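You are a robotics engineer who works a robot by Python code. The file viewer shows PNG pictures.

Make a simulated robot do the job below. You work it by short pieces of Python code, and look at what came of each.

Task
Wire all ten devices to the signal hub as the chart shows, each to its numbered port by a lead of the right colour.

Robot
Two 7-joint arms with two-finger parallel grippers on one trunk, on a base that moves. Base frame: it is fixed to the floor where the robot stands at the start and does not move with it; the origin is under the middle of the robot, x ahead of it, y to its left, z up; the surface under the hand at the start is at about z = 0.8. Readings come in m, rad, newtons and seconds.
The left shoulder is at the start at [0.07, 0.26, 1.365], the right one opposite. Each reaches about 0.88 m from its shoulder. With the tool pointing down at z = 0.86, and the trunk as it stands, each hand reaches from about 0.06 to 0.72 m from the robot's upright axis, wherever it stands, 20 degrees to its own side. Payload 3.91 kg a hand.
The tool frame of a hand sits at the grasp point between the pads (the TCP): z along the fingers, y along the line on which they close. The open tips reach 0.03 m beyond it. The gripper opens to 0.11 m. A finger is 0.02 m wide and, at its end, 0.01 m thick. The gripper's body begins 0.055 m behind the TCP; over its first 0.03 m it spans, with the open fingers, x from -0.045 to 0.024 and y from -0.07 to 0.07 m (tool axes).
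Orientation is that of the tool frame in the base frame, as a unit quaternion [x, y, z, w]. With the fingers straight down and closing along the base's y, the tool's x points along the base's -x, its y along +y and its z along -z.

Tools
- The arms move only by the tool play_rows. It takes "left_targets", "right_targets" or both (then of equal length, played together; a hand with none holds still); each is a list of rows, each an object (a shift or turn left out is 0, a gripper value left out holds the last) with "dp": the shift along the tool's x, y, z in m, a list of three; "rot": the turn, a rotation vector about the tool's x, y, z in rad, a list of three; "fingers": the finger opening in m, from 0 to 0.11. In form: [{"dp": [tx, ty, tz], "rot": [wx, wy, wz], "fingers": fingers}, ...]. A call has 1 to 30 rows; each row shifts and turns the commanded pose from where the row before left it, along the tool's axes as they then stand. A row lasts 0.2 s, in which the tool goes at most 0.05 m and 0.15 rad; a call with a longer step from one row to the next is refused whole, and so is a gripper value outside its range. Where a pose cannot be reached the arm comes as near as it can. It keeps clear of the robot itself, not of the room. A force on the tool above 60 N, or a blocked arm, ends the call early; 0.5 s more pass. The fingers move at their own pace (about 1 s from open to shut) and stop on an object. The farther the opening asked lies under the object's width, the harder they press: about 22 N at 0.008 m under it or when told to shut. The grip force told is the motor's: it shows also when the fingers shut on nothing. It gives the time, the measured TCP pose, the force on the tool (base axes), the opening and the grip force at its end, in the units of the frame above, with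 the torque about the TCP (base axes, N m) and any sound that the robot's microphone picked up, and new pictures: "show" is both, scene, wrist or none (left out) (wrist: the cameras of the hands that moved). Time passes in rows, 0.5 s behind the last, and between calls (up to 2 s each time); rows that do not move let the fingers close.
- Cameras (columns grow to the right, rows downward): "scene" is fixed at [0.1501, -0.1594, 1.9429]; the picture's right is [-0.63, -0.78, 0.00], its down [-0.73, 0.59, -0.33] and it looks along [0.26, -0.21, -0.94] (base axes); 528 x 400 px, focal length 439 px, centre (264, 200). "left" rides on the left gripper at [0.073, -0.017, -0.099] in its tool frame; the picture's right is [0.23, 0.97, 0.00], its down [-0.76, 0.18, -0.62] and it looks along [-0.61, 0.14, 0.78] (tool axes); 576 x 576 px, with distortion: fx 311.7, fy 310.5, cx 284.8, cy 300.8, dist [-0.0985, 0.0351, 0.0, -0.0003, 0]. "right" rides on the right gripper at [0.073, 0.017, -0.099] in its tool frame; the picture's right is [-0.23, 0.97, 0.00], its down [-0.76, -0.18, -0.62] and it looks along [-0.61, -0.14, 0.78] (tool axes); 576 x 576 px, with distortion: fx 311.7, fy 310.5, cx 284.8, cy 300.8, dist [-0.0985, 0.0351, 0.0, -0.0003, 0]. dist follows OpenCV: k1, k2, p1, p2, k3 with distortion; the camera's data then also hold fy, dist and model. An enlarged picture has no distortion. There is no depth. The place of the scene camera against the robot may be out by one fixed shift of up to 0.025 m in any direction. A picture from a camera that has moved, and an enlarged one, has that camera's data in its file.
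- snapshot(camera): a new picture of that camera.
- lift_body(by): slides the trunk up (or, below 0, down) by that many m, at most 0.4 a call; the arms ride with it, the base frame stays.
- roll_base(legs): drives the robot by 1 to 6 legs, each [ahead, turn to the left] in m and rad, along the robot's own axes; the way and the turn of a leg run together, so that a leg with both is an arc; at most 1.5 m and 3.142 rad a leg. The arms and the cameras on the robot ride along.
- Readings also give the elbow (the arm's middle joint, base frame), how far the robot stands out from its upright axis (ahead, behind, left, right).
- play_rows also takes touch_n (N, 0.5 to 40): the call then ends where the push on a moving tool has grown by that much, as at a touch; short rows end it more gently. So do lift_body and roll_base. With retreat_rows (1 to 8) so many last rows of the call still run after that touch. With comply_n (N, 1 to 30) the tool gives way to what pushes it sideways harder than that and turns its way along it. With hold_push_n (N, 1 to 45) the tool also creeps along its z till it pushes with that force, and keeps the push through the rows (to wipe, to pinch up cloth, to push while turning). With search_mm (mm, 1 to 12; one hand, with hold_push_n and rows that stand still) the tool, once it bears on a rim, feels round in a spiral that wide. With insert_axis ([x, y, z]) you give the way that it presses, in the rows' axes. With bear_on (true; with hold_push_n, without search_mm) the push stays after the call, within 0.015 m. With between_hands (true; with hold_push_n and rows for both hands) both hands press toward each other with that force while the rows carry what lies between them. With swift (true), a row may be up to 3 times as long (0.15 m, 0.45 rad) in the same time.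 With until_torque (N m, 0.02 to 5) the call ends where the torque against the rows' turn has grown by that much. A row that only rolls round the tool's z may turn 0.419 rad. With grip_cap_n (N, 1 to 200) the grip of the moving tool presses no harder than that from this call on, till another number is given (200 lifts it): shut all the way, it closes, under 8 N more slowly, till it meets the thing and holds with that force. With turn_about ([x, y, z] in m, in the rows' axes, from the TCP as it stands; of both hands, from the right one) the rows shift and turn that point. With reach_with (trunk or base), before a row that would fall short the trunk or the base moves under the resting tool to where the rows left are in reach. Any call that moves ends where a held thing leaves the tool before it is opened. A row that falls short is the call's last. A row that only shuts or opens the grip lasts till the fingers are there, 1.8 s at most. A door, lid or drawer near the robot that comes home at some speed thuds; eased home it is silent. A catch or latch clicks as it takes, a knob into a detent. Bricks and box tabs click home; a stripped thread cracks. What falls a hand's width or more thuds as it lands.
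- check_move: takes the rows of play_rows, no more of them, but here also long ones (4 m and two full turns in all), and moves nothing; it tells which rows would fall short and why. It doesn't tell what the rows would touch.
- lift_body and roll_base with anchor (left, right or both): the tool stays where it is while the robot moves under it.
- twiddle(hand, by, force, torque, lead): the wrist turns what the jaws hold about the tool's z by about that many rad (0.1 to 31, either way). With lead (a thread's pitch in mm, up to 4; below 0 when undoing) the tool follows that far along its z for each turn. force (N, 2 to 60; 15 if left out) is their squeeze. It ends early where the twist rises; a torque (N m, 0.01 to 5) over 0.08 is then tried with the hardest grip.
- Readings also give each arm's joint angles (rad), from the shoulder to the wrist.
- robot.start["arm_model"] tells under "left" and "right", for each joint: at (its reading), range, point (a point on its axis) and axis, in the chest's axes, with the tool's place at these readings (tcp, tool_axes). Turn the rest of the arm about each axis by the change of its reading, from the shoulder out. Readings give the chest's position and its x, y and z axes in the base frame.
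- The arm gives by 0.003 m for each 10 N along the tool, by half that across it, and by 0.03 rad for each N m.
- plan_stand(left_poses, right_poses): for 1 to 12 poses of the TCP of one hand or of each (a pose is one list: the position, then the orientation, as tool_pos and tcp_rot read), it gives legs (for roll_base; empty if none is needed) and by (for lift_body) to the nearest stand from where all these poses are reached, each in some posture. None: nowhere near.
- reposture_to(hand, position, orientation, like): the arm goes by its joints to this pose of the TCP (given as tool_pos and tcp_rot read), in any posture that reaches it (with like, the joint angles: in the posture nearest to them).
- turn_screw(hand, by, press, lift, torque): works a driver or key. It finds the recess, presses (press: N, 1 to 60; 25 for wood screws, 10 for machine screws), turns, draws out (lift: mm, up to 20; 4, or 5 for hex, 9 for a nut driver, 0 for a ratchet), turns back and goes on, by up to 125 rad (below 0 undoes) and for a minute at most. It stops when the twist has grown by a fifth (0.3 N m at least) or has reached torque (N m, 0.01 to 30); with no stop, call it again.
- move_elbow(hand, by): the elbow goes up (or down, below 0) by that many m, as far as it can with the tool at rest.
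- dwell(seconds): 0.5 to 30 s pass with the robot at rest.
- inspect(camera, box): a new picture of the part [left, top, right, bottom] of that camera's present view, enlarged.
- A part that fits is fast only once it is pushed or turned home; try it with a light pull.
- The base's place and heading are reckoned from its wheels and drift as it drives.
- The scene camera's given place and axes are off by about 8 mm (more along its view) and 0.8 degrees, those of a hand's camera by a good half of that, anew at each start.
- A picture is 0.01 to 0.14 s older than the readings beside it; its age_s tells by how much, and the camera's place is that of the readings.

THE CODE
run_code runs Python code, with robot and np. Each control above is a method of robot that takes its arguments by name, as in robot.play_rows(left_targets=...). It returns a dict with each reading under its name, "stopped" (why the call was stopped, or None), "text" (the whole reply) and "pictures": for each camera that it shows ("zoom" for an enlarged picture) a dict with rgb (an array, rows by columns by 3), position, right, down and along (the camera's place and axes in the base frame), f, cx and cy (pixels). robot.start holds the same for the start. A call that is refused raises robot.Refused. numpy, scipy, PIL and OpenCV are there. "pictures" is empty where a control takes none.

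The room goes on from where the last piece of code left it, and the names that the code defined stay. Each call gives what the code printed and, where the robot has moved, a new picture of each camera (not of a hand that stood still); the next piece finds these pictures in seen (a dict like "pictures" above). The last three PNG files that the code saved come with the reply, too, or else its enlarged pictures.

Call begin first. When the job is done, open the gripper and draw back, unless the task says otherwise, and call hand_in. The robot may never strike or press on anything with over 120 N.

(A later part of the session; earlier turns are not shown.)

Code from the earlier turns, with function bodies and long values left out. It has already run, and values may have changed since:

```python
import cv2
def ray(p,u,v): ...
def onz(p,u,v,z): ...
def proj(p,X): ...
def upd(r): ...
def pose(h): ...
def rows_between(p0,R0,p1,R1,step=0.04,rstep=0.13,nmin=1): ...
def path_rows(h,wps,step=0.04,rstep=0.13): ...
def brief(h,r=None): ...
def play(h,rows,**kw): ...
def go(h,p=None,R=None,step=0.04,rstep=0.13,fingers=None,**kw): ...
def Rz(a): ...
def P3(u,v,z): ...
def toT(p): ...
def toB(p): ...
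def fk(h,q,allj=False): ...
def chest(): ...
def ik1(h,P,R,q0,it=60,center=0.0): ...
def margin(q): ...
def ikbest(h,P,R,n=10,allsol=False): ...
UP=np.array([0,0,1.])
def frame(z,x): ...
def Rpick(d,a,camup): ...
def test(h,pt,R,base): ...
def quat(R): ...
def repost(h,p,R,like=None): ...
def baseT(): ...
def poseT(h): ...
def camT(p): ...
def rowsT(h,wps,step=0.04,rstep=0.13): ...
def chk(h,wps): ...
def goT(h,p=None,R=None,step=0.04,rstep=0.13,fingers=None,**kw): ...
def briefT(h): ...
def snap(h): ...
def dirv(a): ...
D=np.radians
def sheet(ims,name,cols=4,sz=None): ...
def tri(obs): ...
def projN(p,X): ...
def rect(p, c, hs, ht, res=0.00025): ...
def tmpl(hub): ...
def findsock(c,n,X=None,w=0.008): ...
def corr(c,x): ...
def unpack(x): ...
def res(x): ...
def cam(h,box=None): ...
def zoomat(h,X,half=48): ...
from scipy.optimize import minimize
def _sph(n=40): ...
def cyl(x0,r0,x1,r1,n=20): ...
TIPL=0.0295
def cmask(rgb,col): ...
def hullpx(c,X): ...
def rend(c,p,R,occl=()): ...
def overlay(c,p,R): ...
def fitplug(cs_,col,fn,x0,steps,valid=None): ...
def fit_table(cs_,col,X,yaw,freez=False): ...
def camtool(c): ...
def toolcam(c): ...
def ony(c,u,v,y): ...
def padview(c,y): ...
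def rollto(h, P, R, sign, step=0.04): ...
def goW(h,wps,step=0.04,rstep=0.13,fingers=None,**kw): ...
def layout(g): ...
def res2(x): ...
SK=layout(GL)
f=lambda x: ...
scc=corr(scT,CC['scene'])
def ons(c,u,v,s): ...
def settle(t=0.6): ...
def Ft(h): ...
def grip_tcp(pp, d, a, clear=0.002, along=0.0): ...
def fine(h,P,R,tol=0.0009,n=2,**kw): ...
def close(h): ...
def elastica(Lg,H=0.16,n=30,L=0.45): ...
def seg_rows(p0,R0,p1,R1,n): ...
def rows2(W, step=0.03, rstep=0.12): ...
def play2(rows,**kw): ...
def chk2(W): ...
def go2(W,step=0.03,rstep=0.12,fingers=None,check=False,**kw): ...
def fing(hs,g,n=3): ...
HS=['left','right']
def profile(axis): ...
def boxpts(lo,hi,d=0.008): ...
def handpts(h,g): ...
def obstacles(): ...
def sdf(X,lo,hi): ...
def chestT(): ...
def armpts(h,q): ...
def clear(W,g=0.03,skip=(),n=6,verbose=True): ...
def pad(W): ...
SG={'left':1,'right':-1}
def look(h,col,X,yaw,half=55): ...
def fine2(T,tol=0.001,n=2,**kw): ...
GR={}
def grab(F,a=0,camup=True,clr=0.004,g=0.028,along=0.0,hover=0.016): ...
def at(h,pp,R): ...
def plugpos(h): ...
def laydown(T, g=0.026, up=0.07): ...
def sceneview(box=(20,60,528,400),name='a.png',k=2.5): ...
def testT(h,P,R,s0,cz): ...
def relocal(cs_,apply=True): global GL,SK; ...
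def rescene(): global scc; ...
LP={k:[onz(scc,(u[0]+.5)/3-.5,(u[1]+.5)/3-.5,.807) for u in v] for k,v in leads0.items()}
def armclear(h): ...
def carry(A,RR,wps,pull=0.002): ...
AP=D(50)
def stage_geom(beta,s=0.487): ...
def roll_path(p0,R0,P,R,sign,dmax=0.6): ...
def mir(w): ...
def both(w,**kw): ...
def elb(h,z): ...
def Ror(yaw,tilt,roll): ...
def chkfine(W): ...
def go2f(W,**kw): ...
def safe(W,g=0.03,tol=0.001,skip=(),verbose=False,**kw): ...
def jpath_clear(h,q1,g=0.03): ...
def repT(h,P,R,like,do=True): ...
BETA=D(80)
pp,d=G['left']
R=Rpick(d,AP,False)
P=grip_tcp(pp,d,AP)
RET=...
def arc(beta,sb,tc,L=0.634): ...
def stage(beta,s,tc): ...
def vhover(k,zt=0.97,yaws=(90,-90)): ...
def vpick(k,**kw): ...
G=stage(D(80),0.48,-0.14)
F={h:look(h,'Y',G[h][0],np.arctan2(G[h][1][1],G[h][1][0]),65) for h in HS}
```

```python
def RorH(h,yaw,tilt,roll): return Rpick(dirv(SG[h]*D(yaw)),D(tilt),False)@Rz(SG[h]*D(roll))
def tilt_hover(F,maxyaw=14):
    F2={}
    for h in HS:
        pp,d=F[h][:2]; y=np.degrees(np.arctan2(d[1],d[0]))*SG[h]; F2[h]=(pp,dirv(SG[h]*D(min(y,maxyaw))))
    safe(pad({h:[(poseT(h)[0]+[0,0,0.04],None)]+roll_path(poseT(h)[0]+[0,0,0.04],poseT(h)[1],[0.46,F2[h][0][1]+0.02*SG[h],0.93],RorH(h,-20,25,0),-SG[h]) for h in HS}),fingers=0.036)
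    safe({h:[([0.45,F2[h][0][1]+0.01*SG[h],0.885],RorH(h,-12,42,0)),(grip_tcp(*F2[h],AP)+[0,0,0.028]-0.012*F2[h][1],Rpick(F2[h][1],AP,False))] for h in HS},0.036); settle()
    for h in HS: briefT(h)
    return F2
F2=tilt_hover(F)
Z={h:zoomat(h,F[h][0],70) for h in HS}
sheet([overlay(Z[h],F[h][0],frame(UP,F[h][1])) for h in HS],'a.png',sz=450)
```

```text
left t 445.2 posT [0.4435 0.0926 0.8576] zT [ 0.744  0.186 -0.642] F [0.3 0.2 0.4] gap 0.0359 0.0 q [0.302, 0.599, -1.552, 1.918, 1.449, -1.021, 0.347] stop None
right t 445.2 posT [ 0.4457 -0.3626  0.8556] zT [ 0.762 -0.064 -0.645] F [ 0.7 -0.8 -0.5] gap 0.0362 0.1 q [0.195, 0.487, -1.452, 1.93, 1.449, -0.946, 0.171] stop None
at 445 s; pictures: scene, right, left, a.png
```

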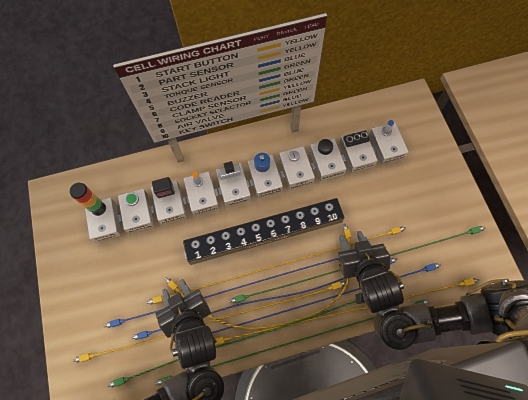

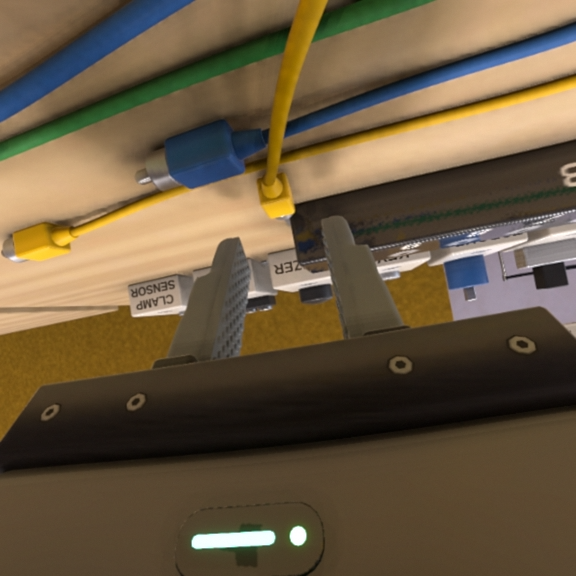

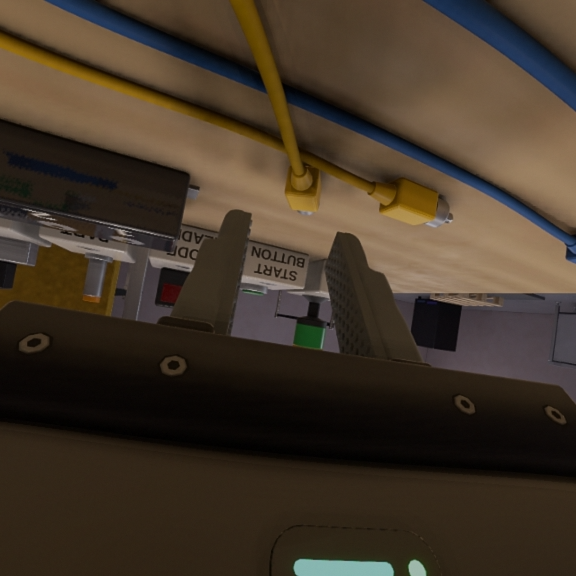

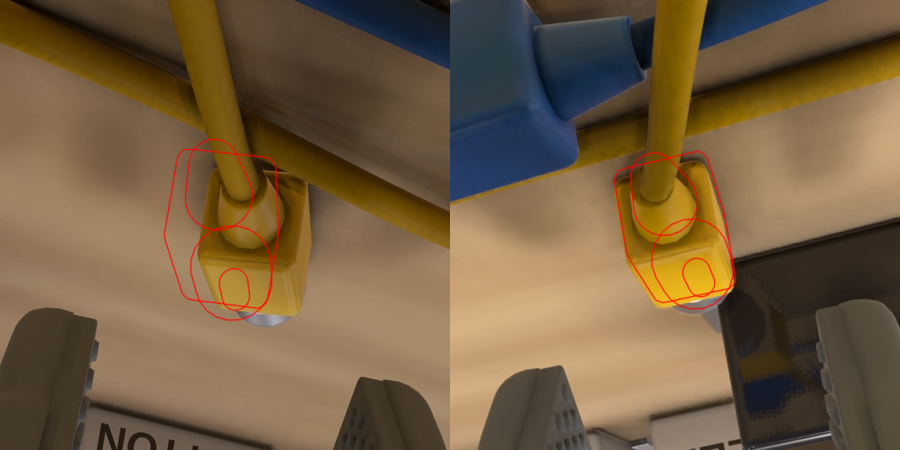

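```python
def refit(F,col,half=70):
    out={}
    for h in F:
        pp,d=F[h][:2]; z=zoomat(h,pp,half); y0=np.arctan2(d[1],d[0]); best=None
        n=np.cross(UP,d)
        for off in (0,0.006,-0.006):
            (p,RP),yw,s=fit_table([z],col,pp+off*n,y0)
            if best is None or s>best[2]: best=(p,RP[:,0],s,overlay(z,p,RP))
        out[h]=best; print(h,'refit',best[0],round(np.degrees(np.arctan2(best[1][1],best[1][0])),1),round(best[2],2))
    return out
F3=refit(F,'Y'); sheet([F3[h][3] for h in HS],'a.png',sz=450)
```

```text
left refit [0.4698 0.1027 0.8075] 26.2 0.93
right refit [ 0.4824 -0.3668  0.8075] -5.1 0.98
at 445 s; pictures: a.png
```

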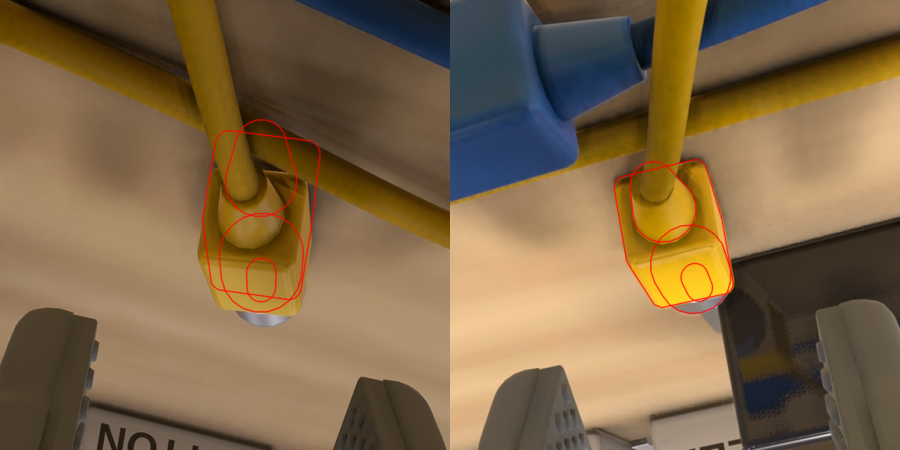

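```python
def fitplug(cs_,col,fn,x0,steps,valid=None,prior=None):
    W=[]
    for c in cs_:
        m=cmask(c['rgb'],col); p,R=fn(x0); rpx=0.0036*c['f']/((p-c['position'])@c['along']); k=cv2.getStructuringElement(cv2.MORPH_ELLIPSE,(2*int(rpx)+1,)*2)
        mo=cv2.morphologyEx(cv2.morphologyEx(m,cv2.MORPH_CLOSE,np.ones((5,5),np.uint8)),cv2.MORPH_OPEN,k)
        W.append(0.75*mo+0.25*m-0.5)
    if valid is not None: W=[w*v for w,v in zip(W,valid)]
    A0=sum(0.5*cv2.countNonZero(rend(c,*fn(x0))) for c in cs_)
    def f0(x):
        p,R=fn(x); s=0
        for c,w in zip(cs_,W):
            m=rend(c,p,R); s-=cv2.mean(w,m)[0]*cv2.countNonZero(m)
        return s
    f=(lambda x:f0(x)+A0*prior(x)) if prior else f0
    x=np.array(x0,float)
    for k in (1,0.4,0.15):
        x=minimize(f,x,method='Nelder-Mead',options=dict(initial_simplex=np.r_[[x],x+np.diag(steps)*k],maxfev=150,xatol=2e-5,fatol=2)).x
    p,R=fn(x); return x,-f0(x)/sum(0.5*cv2.countNonZero(rend(c,p,R)) for c in cs_)
F3=refit(F,'Y'); c=cam('scene',[130,250,200,303]); 
sheet([F3[h][3] for h in HS]+[overlay(c,F3['left'][0],frame(UP,F3['left'][1]))],'a.png',sz=450)
```

```text
left refit [0.47   0.1025 0.8075] 24.9 0.88
right refit [ 0.4824 -0.3668  0.8075] -5.1 0.97
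at 445 s; pictures: a.png
```

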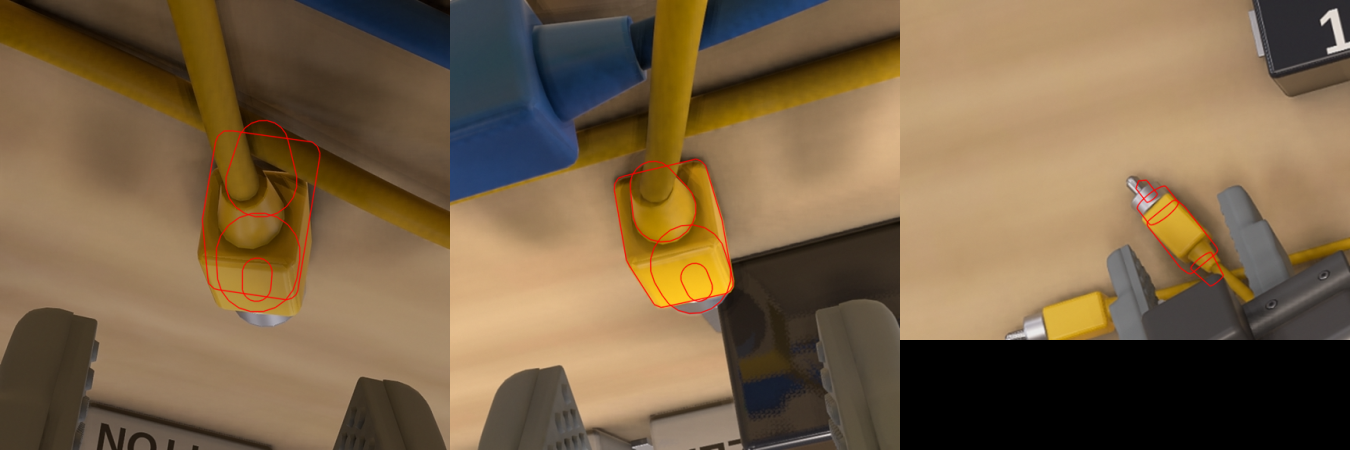

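```python
def cmask(rgb,col):
    f=cv2.GaussianBlur(rgb.astype(np.float32),(0,0),1.0)+3; r,g,b=f[...,0],f[...,1],f[...,2]
    if col=='B': v=(b/r-1.12)/0.15
    elif col=='G': v=(np.minimum(g/r,g/b)-1.10)/0.07
    else: v=np.minimum((0.75*g-b-23)/8,(r/g-0.95)/0.1)
    return np.clip(0.5+0.5*v,0,1).astype(np.float32)
F3=refit(F,'Y')
def scenezoom(X,half=22):
    u=projN(scc,X); return cam('scene',[u[0]-half*1.32,u[1]-half,u[0]+half*1.32,u[1]+half])
ims=[F3[h][3] for h in HS]
for h in HS:
    c=scenezoom(F[h][0]); (p,RP),yw,s=fit_table([c],'Y',F[h][0],np.arctan2(F[h][1][1],F[h][1][0])); print(h,'scene',p,np.degrees(yw),s); ims.append(overlay(c,p,RP))
sheet(ims,'a.png',sz=400)
```

```text
left refit [0.4788 0.1064 0.8075] 30.2 0.74
right refit [ 0.4826 -0.3668  0.8075] -4.7 0.96
left scene [0.4735 0.1035 0.8075] 30.693455994293938 0.9218354873632165
right scene [ 0.4789 -0.368   0.8075] -4.648473900877768 0.8804497836802585
at 445 s; pictures: a.png
```

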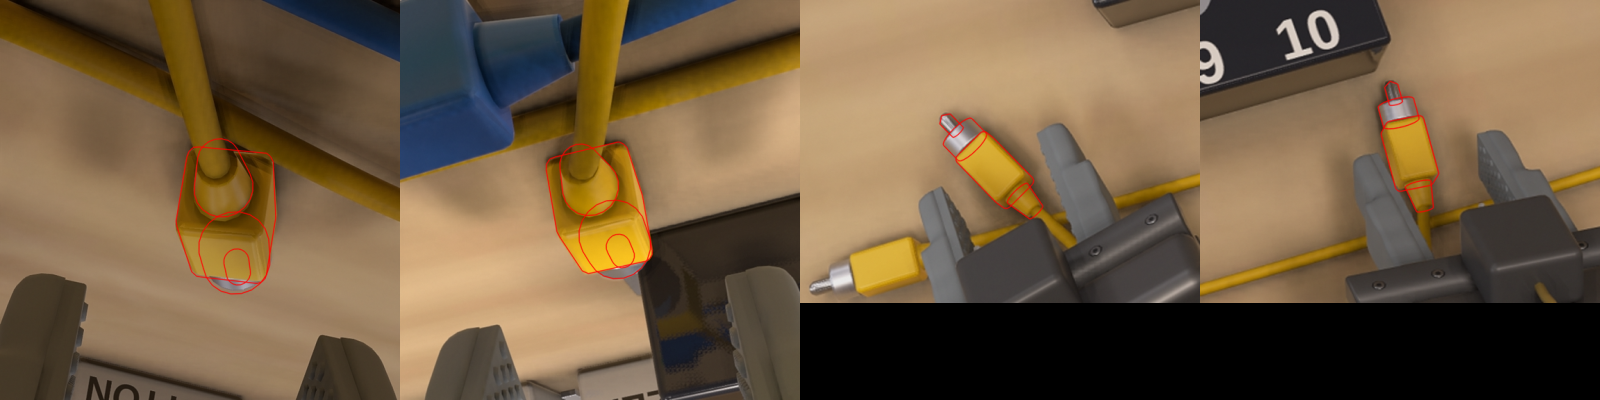

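```python
F4={'left':(np.array([0.476,0.105,0.8075]),dirv(D(17))),'right':(np.array([0.481,-0.367,0.8075]),dirv(D(-5)))}
fing(HS,0.032)
print(chkfine({h:[(grip_tcp(*F4[h],AP),Rpick(F4[h][1],AP,False))] for h in HS}))
grab(F4,a=AP,camup=False,clr=0.0018,g=0.032,hover=0.017)
for h in HS: briefT(h)
def inhand_view(h,half=50):
    c=cam(h); t=toolcam(c); u=projN(t,GR[h][0]); z=toolcam(cam(h,[u[0]-half,u[1]-half,u[0]+half,u[1]+half])); return z
def Rin(dl): return np.c_[dl,[0,1,0],np.cross(dl,[0,1,0])]
Z={h:inhand_view(h) for h in HS}
sheet([overlay(Z[h],GR[h][0],Rin(GR[h][1])) for h in HS]+[overlay(scenezoom(plugpos(h)),plugpos(h),poseT(h)[1]@Rin(GR[h][1])) for h in HS],'a.png',sz=400)
```

```text
every row is in reach
left gap 0.0141 22.5 err [ 1.5  1.  -0.7] F [-0.4 -1.   1.1] inhand [0.0032 0.     0.0273] [-0.641  0.     0.767]
right gap 0.0141 22.1 err [-0.1  0.7  1. ] F [ 0.1 -0.4 -0.3] inhand [0.0031 0.     0.0299] [-0.645  0.     0.764]
left t 453.4 posT [0.4578 0.0999 0.8274] zT [ 0.734  0.223 -0.641] F [-0.4 -1.   1.1] gap 0.0141 22.5 q [0.218, 0.569, -1.388, 1.791, 1.232, -0.974, 0.518] stop None
right t 453.4 posT [ 0.4603 -0.3645  0.8291] zT [ 0.76  -0.077 -0.645] F [ 0.1 -0.4 -0.3] gap 0.0141 22.1 q [0.098, 0.464, -1.251, 1.822, 1.168, -0.883, 0.316] stop None
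at 453 s; pictures: scene, right, left, a.png
```

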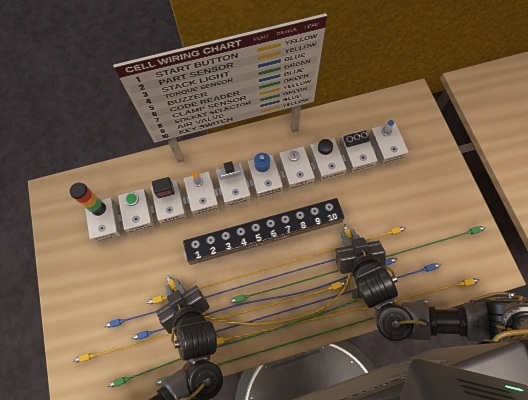

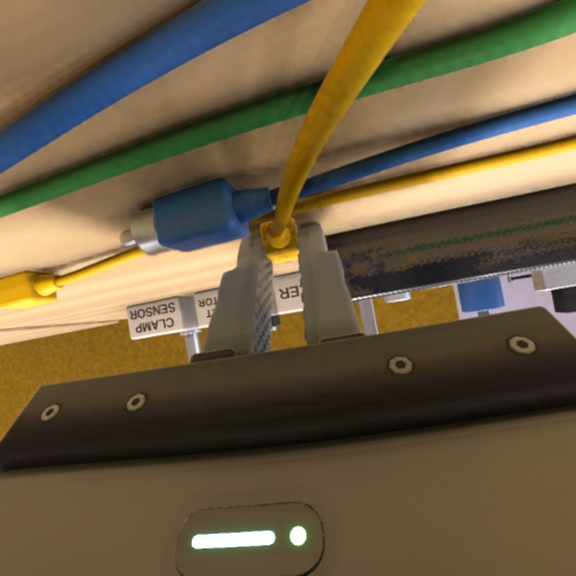

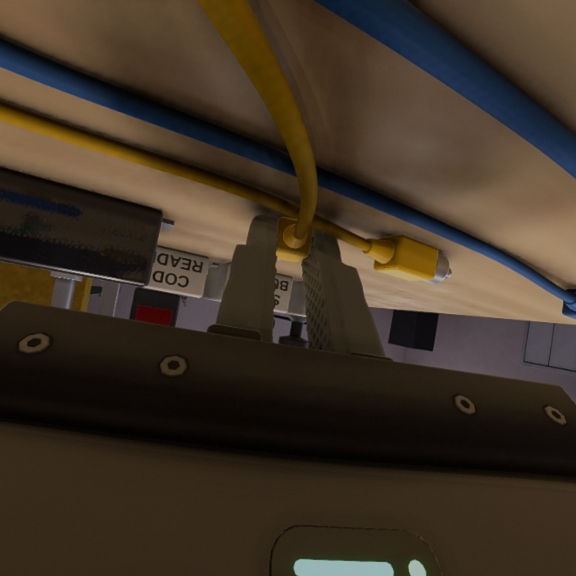

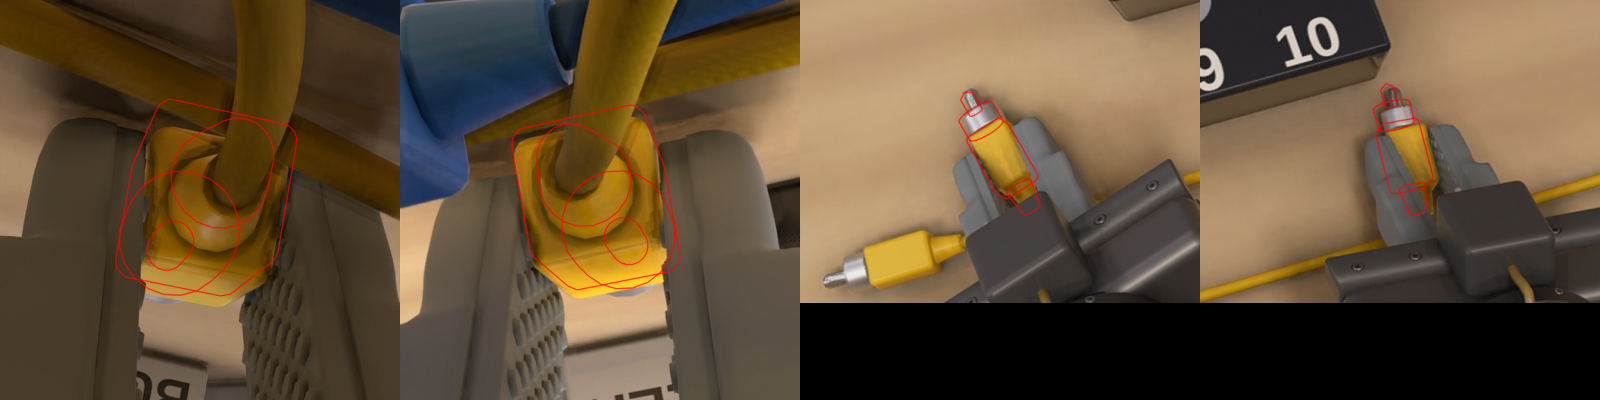

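```python
go2({h:[(poseT(h)[0]+[-0.003,0,0.03],None)] for h in HS},step=0.01)
for wp in RET[:3]: both([wp],g=0.015,step=0.025)
settle(); s1=cam('scene',[120,120,440,362])
for wp in RET[3:4]: both([wp],g=0.015,step=0.025)
settle(); s2=cam('scene',[120,120,440,362])
sheet([s1['rgb'],s2['rgb']],'a.png')
for h in HS: briefT(h)
```

```text
q [0.316, 0.84, -1.281, 2.046, 0.309, -0.901, 0.869] [0.182, 0.864, -1.204, 2.089, 0.447, -0.895, 0.764] chest 1.3559
   q [0.866, 0.871, -1.278, 2.135, -0.93, -0.712, 1.733] [0.782, 0.942, -1.211, 2.19, -0.929, -0.754, 1.758] chest 1.3562
   q [1.485, 0.552, -1.585, 1.941, -1.405, -0.194, 2.028] [1.452, 0.635, -1.545, 2.021, -1.445, -0.22, 2.105] chest 1.3522
   q [1.71, 0.457, -1.888, 1.873, -1.199, -0.061, 0.658] [1.714, 0.541, -1.892, 1.951, -1.208, -0.087, 0.733] chest 1.3581
left t 464.1 posT [0.5512 0.0102 1.0702] zT [ 0.122 -0.064 -0.991] F [0.3 0.2 0.1] gap 0.014 21.9 q [1.71, 0.457, -1.888, 1.871, -1.199, -0.061, 0.66] stop None
right t 464.1 posT [ 0.5515 -0.3527  1.0694] zT [ 0.122  0.071 -0.99 ] F [-0.5 -0.1  0.4] gap 0.0141 21.9 q [1.714, 0.541, -1.892, 1.951, -1.208, -0.087, 0.735] stop None
at 464 s; pictures: scene, right, left, a.png
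```

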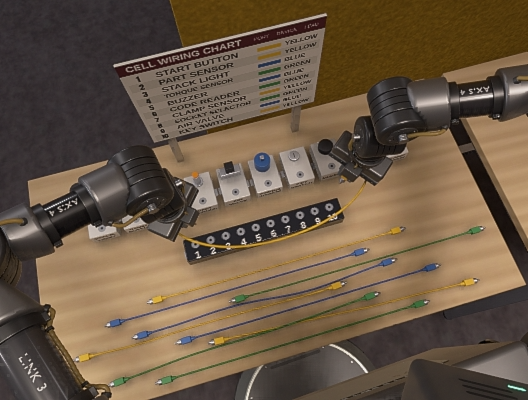

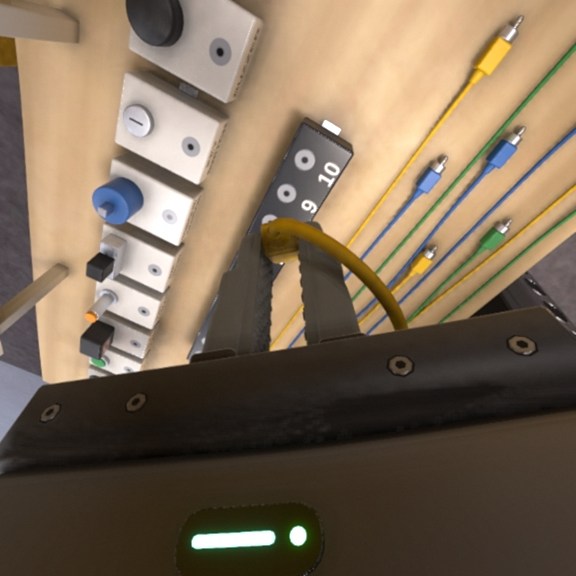

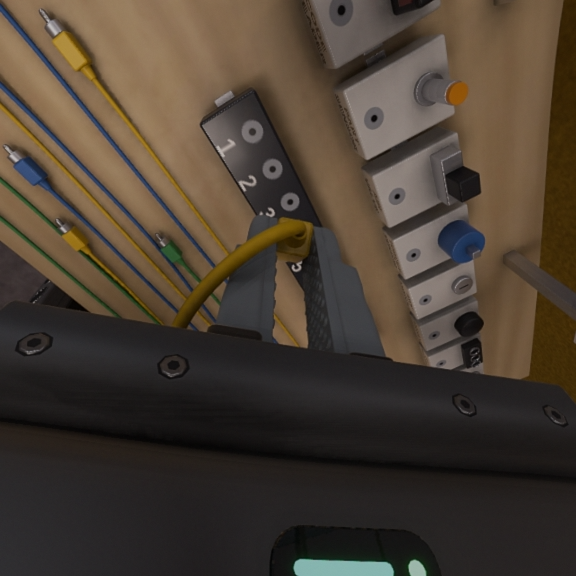

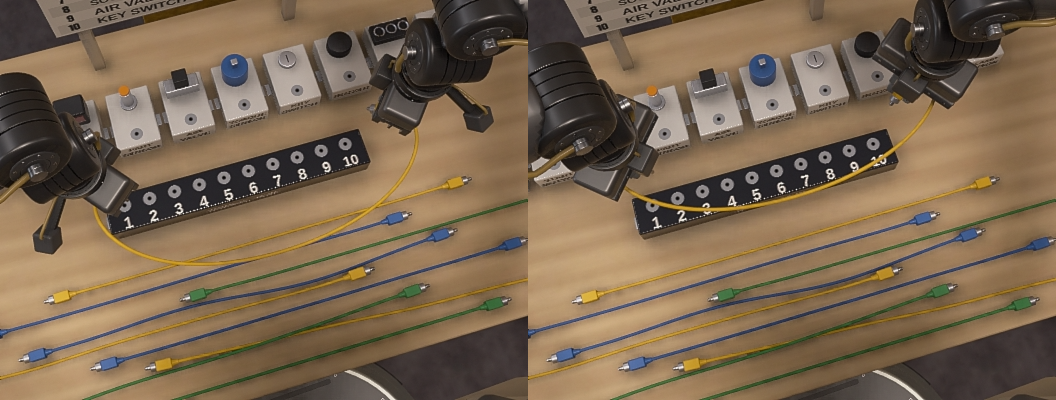

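```python
both([([0.56,-0.075,1.09],Ror(-30,10,100))],g=0.015,step=0.015,verbose=True)
settle(); s1=cam('scene',[120,120,440,362]); l1=cam('left')
both([([0.56,-0.075,1.09],Ror(-25,12,140))],g=0.015,rstep=0.08)
settle(); s2=cam('scene',[120,120,440,362]); l2=cam('left')
sheet([s1['rgb'],s2['rgb'],l1['rgb'][:400],l2['rgb'][:400]],'a.png',2)
```

```text
clear left [(0.1868, 'airtop'), (0.1868, 'codetop'), (0.1923, 'parttop')] arm (0.214, 'chart')
  clear right [(0.1963, 'torquetop'), (0.1964, 'chart'), (0.1992, 'hub')] arm (0.214, 'chart')
  hands apart 0.099
   q [1.737, 0.262, -1.838, 1.796, -1.213, -0.037, 0.792] [1.749, 0.342, -1.848, 1.878, -1.223, -0.058, 0.862] chest 1.355
   q [1.782, 0.253, -1.911, 1.824, -1.141, -0.059, 0.22] [1.787, 0.333, -1.911, 1.902, -1.164, -0.079, 0.281] chest 1.3551
at 470 s; pictures: scene, right, left, a.png
```

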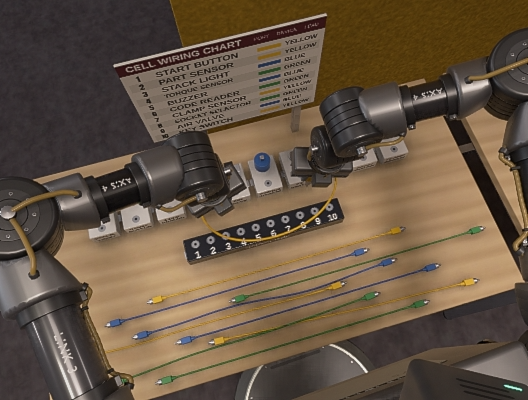

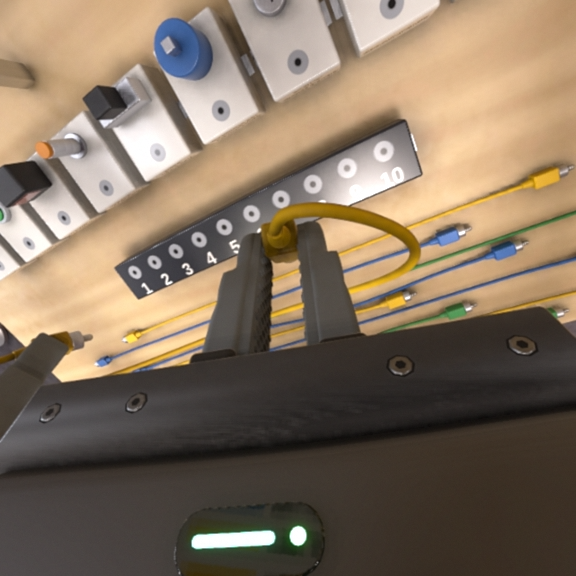

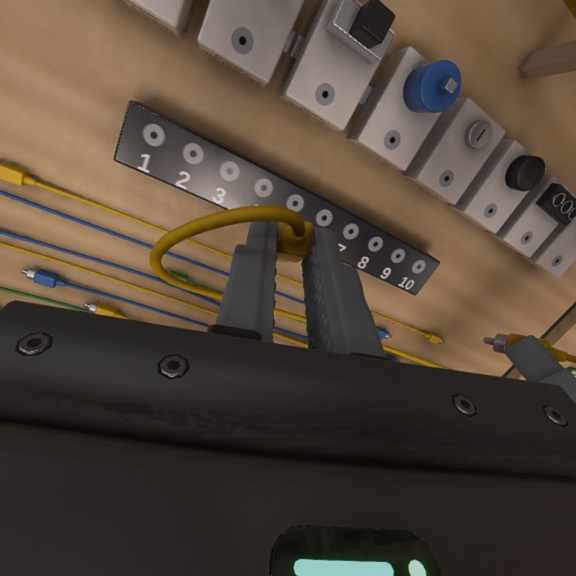

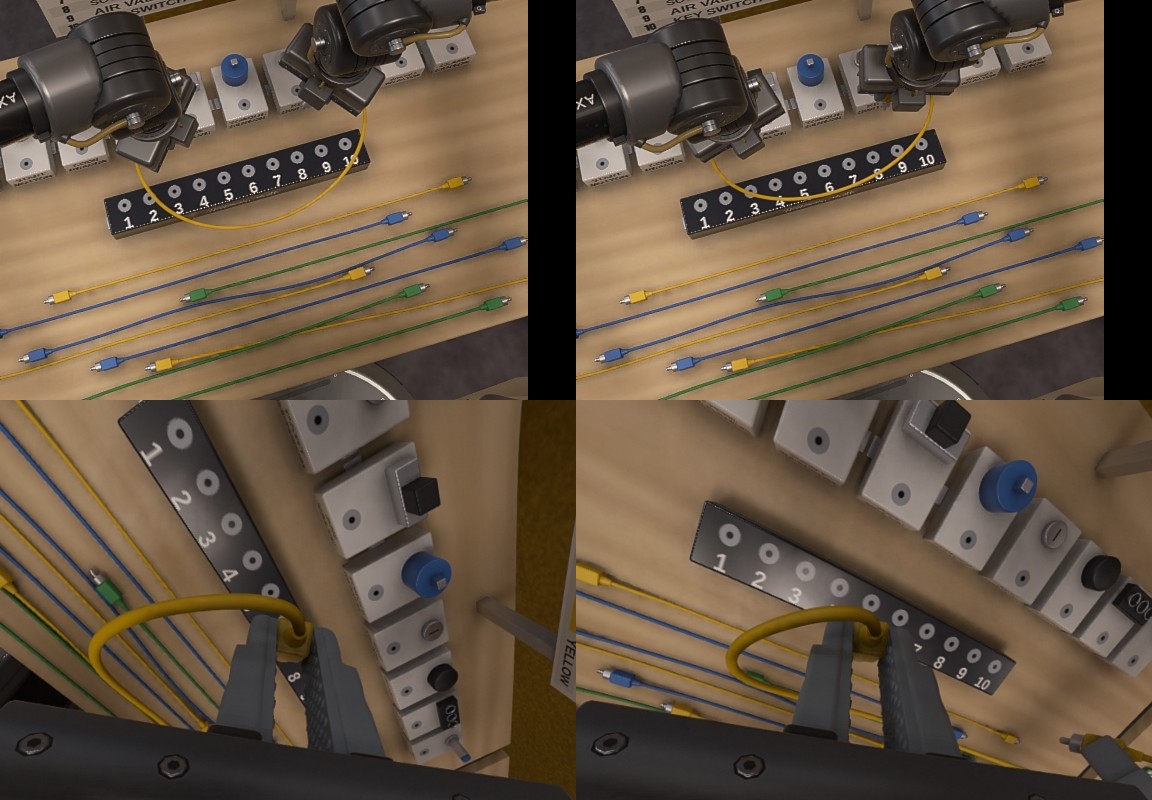

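```python
OT={'left':'right','right':'left'}
def cross_view(h,half=45):
    z=zoomat(OT[h],plugpos(h),half); return z
Zx={h:cross_view(h) for h in HS}; PX={h:poseT(h) for h in HS}
Z={h:inhand_view(h) for h in HS}
ims=[overlay(Zx[h],plugpos(h),poseT(h)[1]@Rin(GR[h][1])) for h in HS]+[overlay(Z[h],GR[h][0],Rin(GR[h][1])) for h in HS]
sheet(ims,'a.png',2,sz=576)
both([([0.56,-0.075,1.09],Ror(-15,5,180))],g=0.015,rstep=0.08); settle()
```

```text
q [1.822, 0.18, -1.97, 1.726, -1.161, 0.11, -0.342] [1.817, 0.262, -1.958, 1.806, -1.183, 0.07, -0.265] chest 1.3551
at 472 s; pictures: scene, right, left, a.png
```

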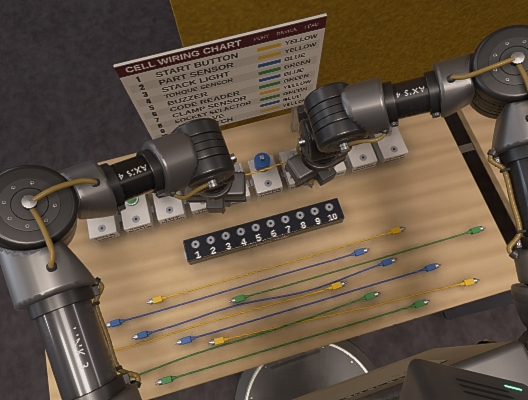

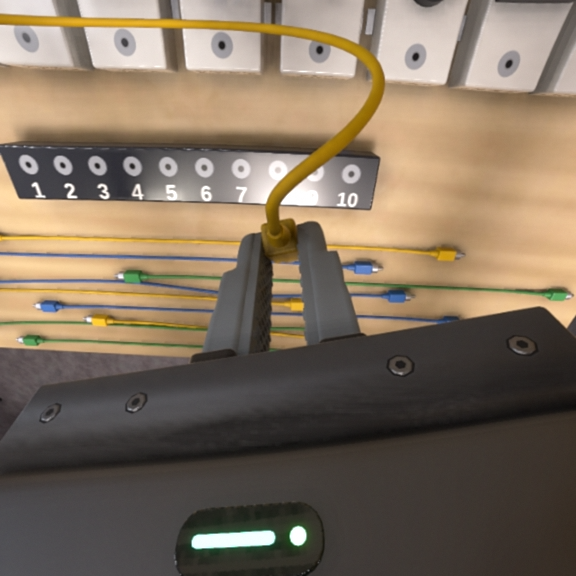

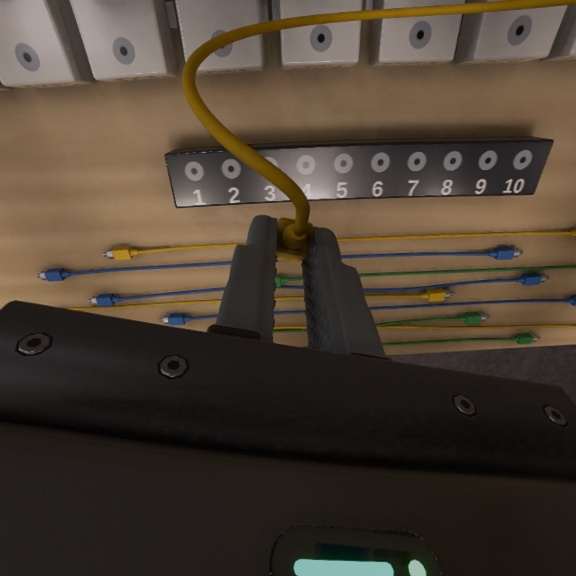

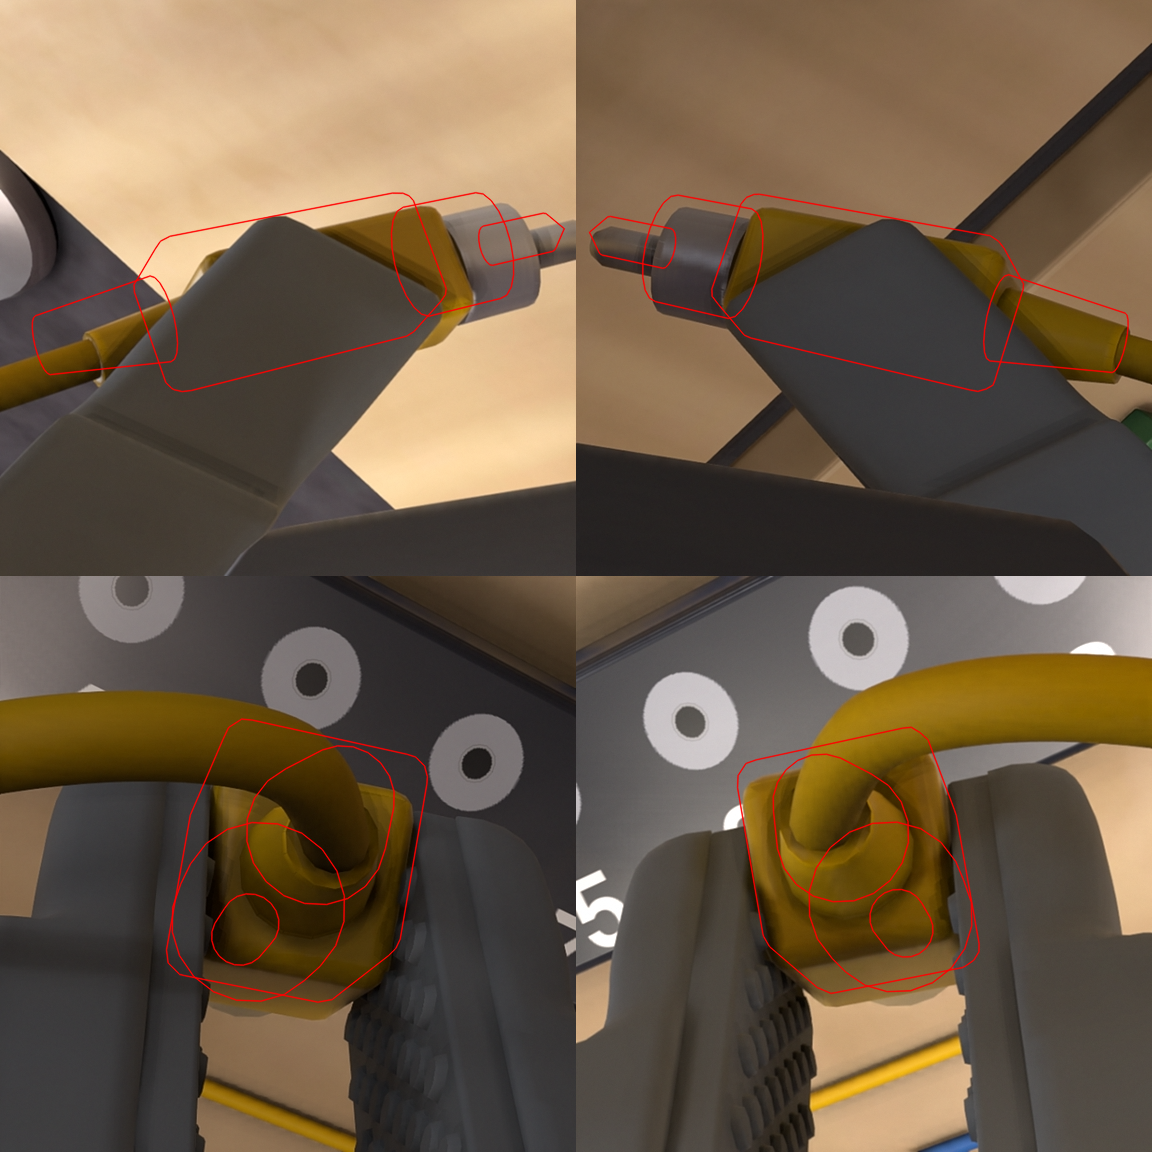

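```python
def intool(c,p,R):
    q=dict(c)
    for k in ('right','down','along'): q[k]=R.T@c[k]
    q['position']=R.T@(c['position']-p); return q
def finger_valid(c,both_):
    im=np.zeros(c['rgb'].shape[:2],np.uint8); sgs=(-1,1) if both_ else (np.sign(c['position'][1]),)
    for sg in sgs:
        if both_ and sg!=np.sign(c['position'][1]): X=boxpts([-.0105,.0078,-.02],[.0105,.018,.030],0.05)*[1,sg,1]
        else: X=boxpts([-.0115,.0068,-.02],[.0115,.018,.031],0.05)*[1,sg,1]
        cv2.fillConvexPoly(im,hullpx(c,X),255,cv2.LINE_8,4)
    return im
def fit_inhand(h,col,zx,zo):
    p0,d0=GR[h]; a0=np.arctan2(-d0[0],d0[2])
    def fn(x):
        dl=np.array([-np.sin(x[2]),0,np.cos(x[2])]); return np.array([x[0],0,x[1]]),Rin(dl)
    Wt=[]
    for c,b in ((zx,False),(zo,True)):
        m=cmask(c['rgb'],col); v=~((finger_valid(c,b)>0)&(m<0.5)); Wt.append(((m-0.5)*v).astype(np.float32))
    A=[cv2.countNonZero(rend(c,*fn([p0[0],p0[2],a0])))*0.5 for c in (zx,zo)]
    def cams(x):
        c=dict(zx); c['position']=zx['position']+x[3]*zx['right']+x[4]*zx['down']; return c,zo
    def f(x):
        p,R=fn(x); s=0
        for c,w,a,k in zip(cams(x),Wt,A,(2,1)):
            m=rend(c,p,R); s-=k*cv2.mean(w,m)[0]*cv2.countNonZero(m)/a
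        return s+0.004*((x[3]/0.001)**2+(x[4]/0.001)**2)+0.002*((x[2]-a0)/0.07)**2+0.001*np.sum(((p-p0)/0.003)**2)
    x=np.array([p0[0],p0[2],a0,0,0])
    for k in (1,0.5,0.2):
        x=minimize(f,x,method='Nelder-Mead',options=dict(initial_simplex=np.r_[[x],x+np.diag([.002,.002,.06,.001,.001])*k],maxfev=300,xatol=2e-5,fatol=1e-4)).x
    p,R=fn(x); print(h,'inhand',p,'angle',round(np.degrees(x[2]),1),'was',p0,round(np.degrees(a0),1),'camshift',(x[3:]*1000).round(1))
    return (p,R[:,0]),[overlay(c,p,R) for c in cams(x)]
ims=[]; NEW={}
for h in HS:
    NEW[h],o=fit_inhand(h,'Y',intool(Zx[h],*PX[h]),Z[h]); ims+=o
sheet(ims,'a.png',2,sz=500)
```

```text
left inhand [0.0007 0.     0.0279] angle 37.8 was [0.0032 0.     0.0273] 39.9 camshift [-0.5 -1.2]
right inhand [0.004  0.     0.0287] angle 39.8 was [0.0031 0.     0.0299] 40.2 camshift [ 0.5 -1.4]
at 472 s; pictures: a.png
```

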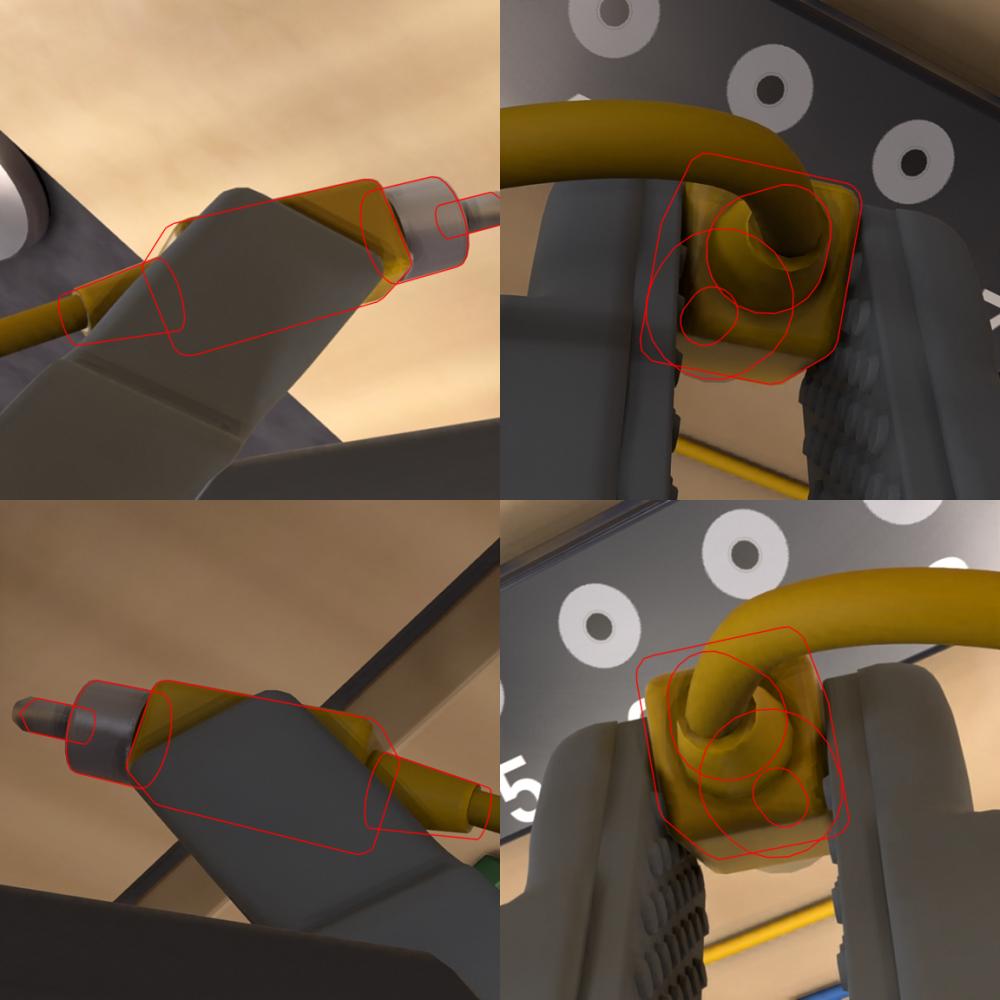

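```python
def fit_inhand(h,col,zxs):
    p0,d0=GR[h]; a0=np.arctan2(-d0[0],d0[2])
    def fn(x):
        dl=np.array([-np.sin(x[2]),0,np.cos(x[2])]); return np.array([x[0],0,x[1]]),Rin(dl)
    Wt=[]
    for c in zxs:
        m=cmask(c['rgb'],col); v=~((finger_valid(c,False)>0)&(m<0.5)); Wt.append(((m-0.5)*v).astype(np.float32))
    A=[cv2.countNonZero(rend(c,*fn([p0[0],p0[2],a0])))*0.5 for c in zxs]
    def f(x):
        p,R=fn(x); s=0
        for c,w,a in zip(zxs,Wt,A):
            m=rend(c,p,R); s-=2*cv2.mean(w,m)[0]*cv2.countNonZero(m)/a/len(zxs)
        return s+0.002*((x[2]-a0)/0.07)**2+0.001*np.sum(((p-p0)/0.003)**2)
    x=np.array([p0[0],p0[2],a0])
    for k in (1,0.5,0.2):
        x=minimize(f,x,method='Nelder-Mead',options=dict(initial_simplex=np.r_[[x],x+np.diag([.002,.002,.06])*k],maxfev=200,xatol=2e-5,fatol=1e-4)).x
    p,R=fn(x); print(h,'inhand',p,'angle',round(np.degrees(x[2]),1),'was',p0,round(np.degrees(a0),1))
    return (p,R[:,0]),[overlay(c,p,R) for c in zxs]
ims=[]
for h in HS:
    NEW[h],o=fit_inhand(h,'Y',[intool(Zx[h],*PX[h])]); ims+=o+[overlay(Z[h],NEW[h][0],Rin(NEW[h][1]))]
sheet(ims,'a.png',4,sz=380)
GR.update(NEW)
def Rins(h,yaw):
    a=np.arctan2(-GR[h][1][0],GR[h][1][2]); return Rpick(dirv(D(yaw)),a,True)
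def tipat(h,X,yaw):
    R=Rins(h,yaw); return (np.array(X,float)-R@(GR[h][0]+TIPL*GR[h][1]),R)
def tip(h): p,R=poseT(h); return p+R@(GR[h][0]+TIPL*GR[h][1])
W={'left':[at('left',[0.60,-0.19,1.06],Ror(-15,15,180)),tipat('left',[0.655,-0.24,1.0],-20)],'right':[at('right',[0.60,-0.39,1.06],RorH('right',-10,15,180)),tipat('right',[0.655,-0.46,1.0],10)]}
safe(W,0.015,verbose=True,step=0.02); settle()
for h in HS: briefT(h)
```

```text
left inhand [-0.0003  0.      0.0272] angle 37.4 was [0.0032 0.     0.0273] 39.9
right inhand [0.0028 0.     0.0277] angle 39.8 was [0.0031 0.     0.0299] 40.2
  clear left [(0.1224, 'torquetop'), (0.1349, 'chart'), (0.14, 'airtop')] arm (0.2, 'chart')
  clear right [(0.1488, 'chart'), (0.1492, 'clamptop'), (0.1625, 'sockettop')] arm (0.203, 'chart')
  hands apart 0.082
left t 476.1 posT [ 0.6392 -0.2357  1.0531] zT [ 0.569 -0.206 -0.796] F [0.5 0.  0.6] gap 0.014 22.1 q [1.682, -0.127, -2.063, 1.478, -0.848, -0.459, -0.374] stop None
right t 476.1 posT [ 0.6344 -0.4641  1.0466] zT [ 0.627  0.107 -0.771] F [-0.6 -0.  -0.3] gap 0.0141 21.5 q [1.646, 0.887, -2.073, 1.972, -0.635, -0.639, -0.853] stop None
at 476 s; pictures: scene, right, left, a.png
```

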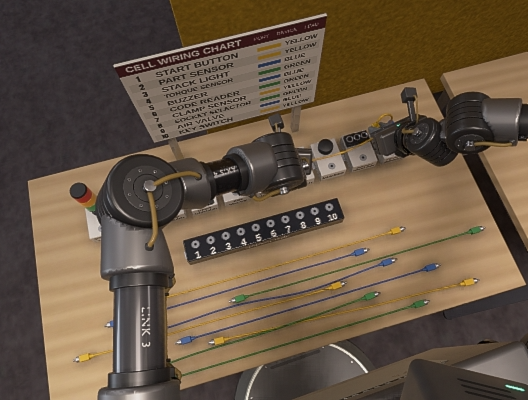

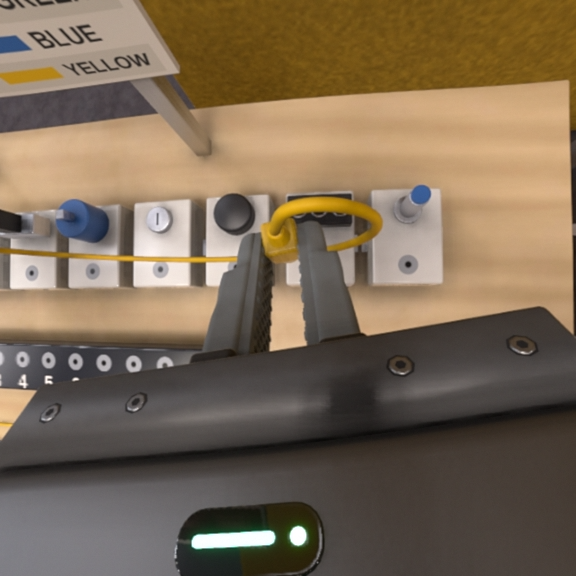

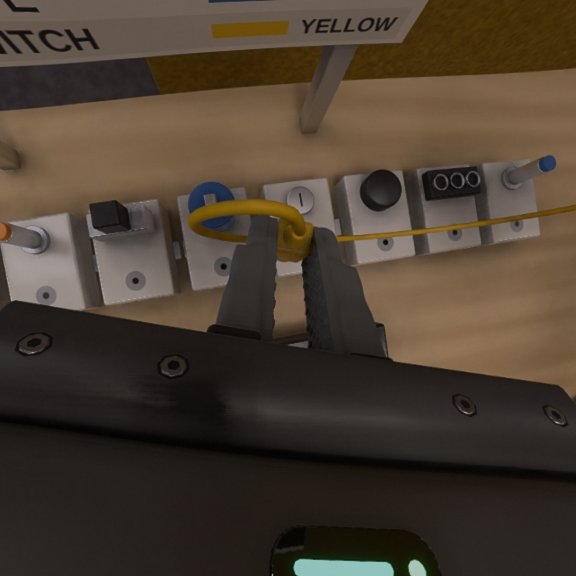

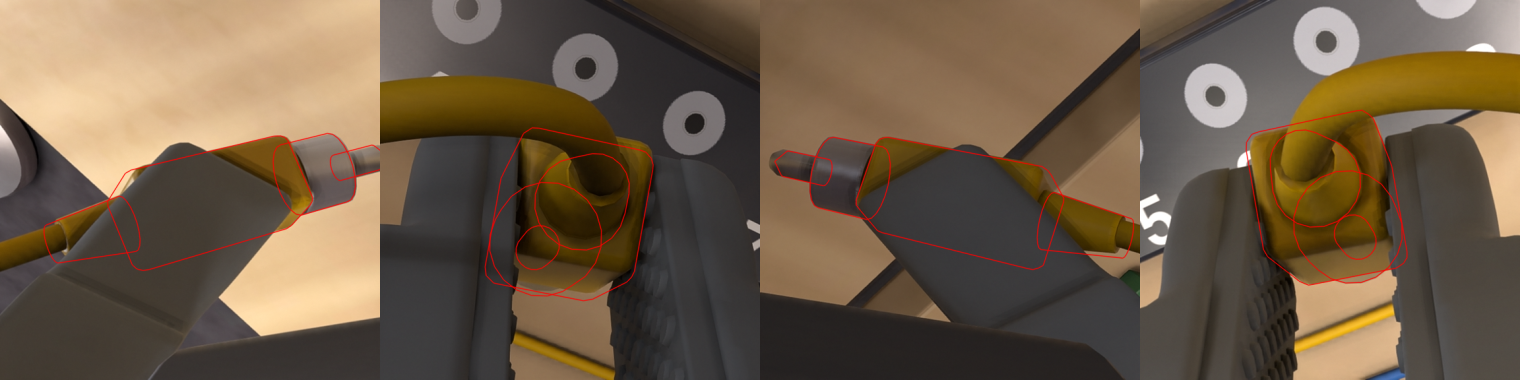

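```python
K=SK['key']
W={'left':[tipat('left',[0.725,-0.27,1.0],-20),tipat('left',[0.725,-0.28,0.925],-20)],'right':[tipat('right',[0.725,-0.46,1.0],10),tipat('right',[0.725,-0.46,0.925],10)]}
safe(W,0.015,verbose=True,step=0.015); settle(); s1=cam('scene',[200,70,440,252])
W={'left':[tipat('left',K+[0,0,0.06],-20),tipat('left',K+[0,0,0.03],-20)],'right':[tipat('right',[0.68,-0.48,0.92],10),tipat('right',[0.66,-0.48,0.90],10)]}
safe(W,0.015,verbose=True,step=0.015); settle(); s2=cam('scene',[200,70,440,252]); sheet([s1['rgb'],s2['rgb']],'a.png')
for h in HS: briefT(h)
```

```text
clear left [(0.0547, 'torquetop'), (0.0649, 'chart'), (0.081, 'leg-0.35')] arm (0.144, 'chart')
  clear right [(0.0796, 'sockettop'), (0.0839, 'clamptop'), (0.0857, 'buzzertop')] arm (0.182, 'chart')
  hands apart 0.093
  clear left [(0.0463, 'keytop'), (0.0516, 'key'), (0.0518, 'torquetop')] arm (0.154, 'chart')
  clear right [(0.0705, 'clamptop'), (0.0708, 'sockettop'), (0.0786, 'socket')] arm (0.191, 'chart')
  hands apart 0.094
left t 482.3 posT [ 0.6489 -0.2858  0.9219] zT [ 0.568 -0.213 -0.795] F [-0.2 -0.1  0.6] gap 0.014 21.7 q [1.307, -0.265, -2.049, 1.0, -0.663, -0.511, -0.752] stop None
right t 482.3 posT [ 0.6418 -0.4828  0.9488] zT [ 0.632  0.105 -0.768] F [ 0.1 -0.3 -0.6] gap 0.0141 21.7 q [1.424, 0.859, -2.142, 1.772, -0.29, -0.628, -1.107] stop None
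at 482 s; pictures: scene, right, left, a.png
```

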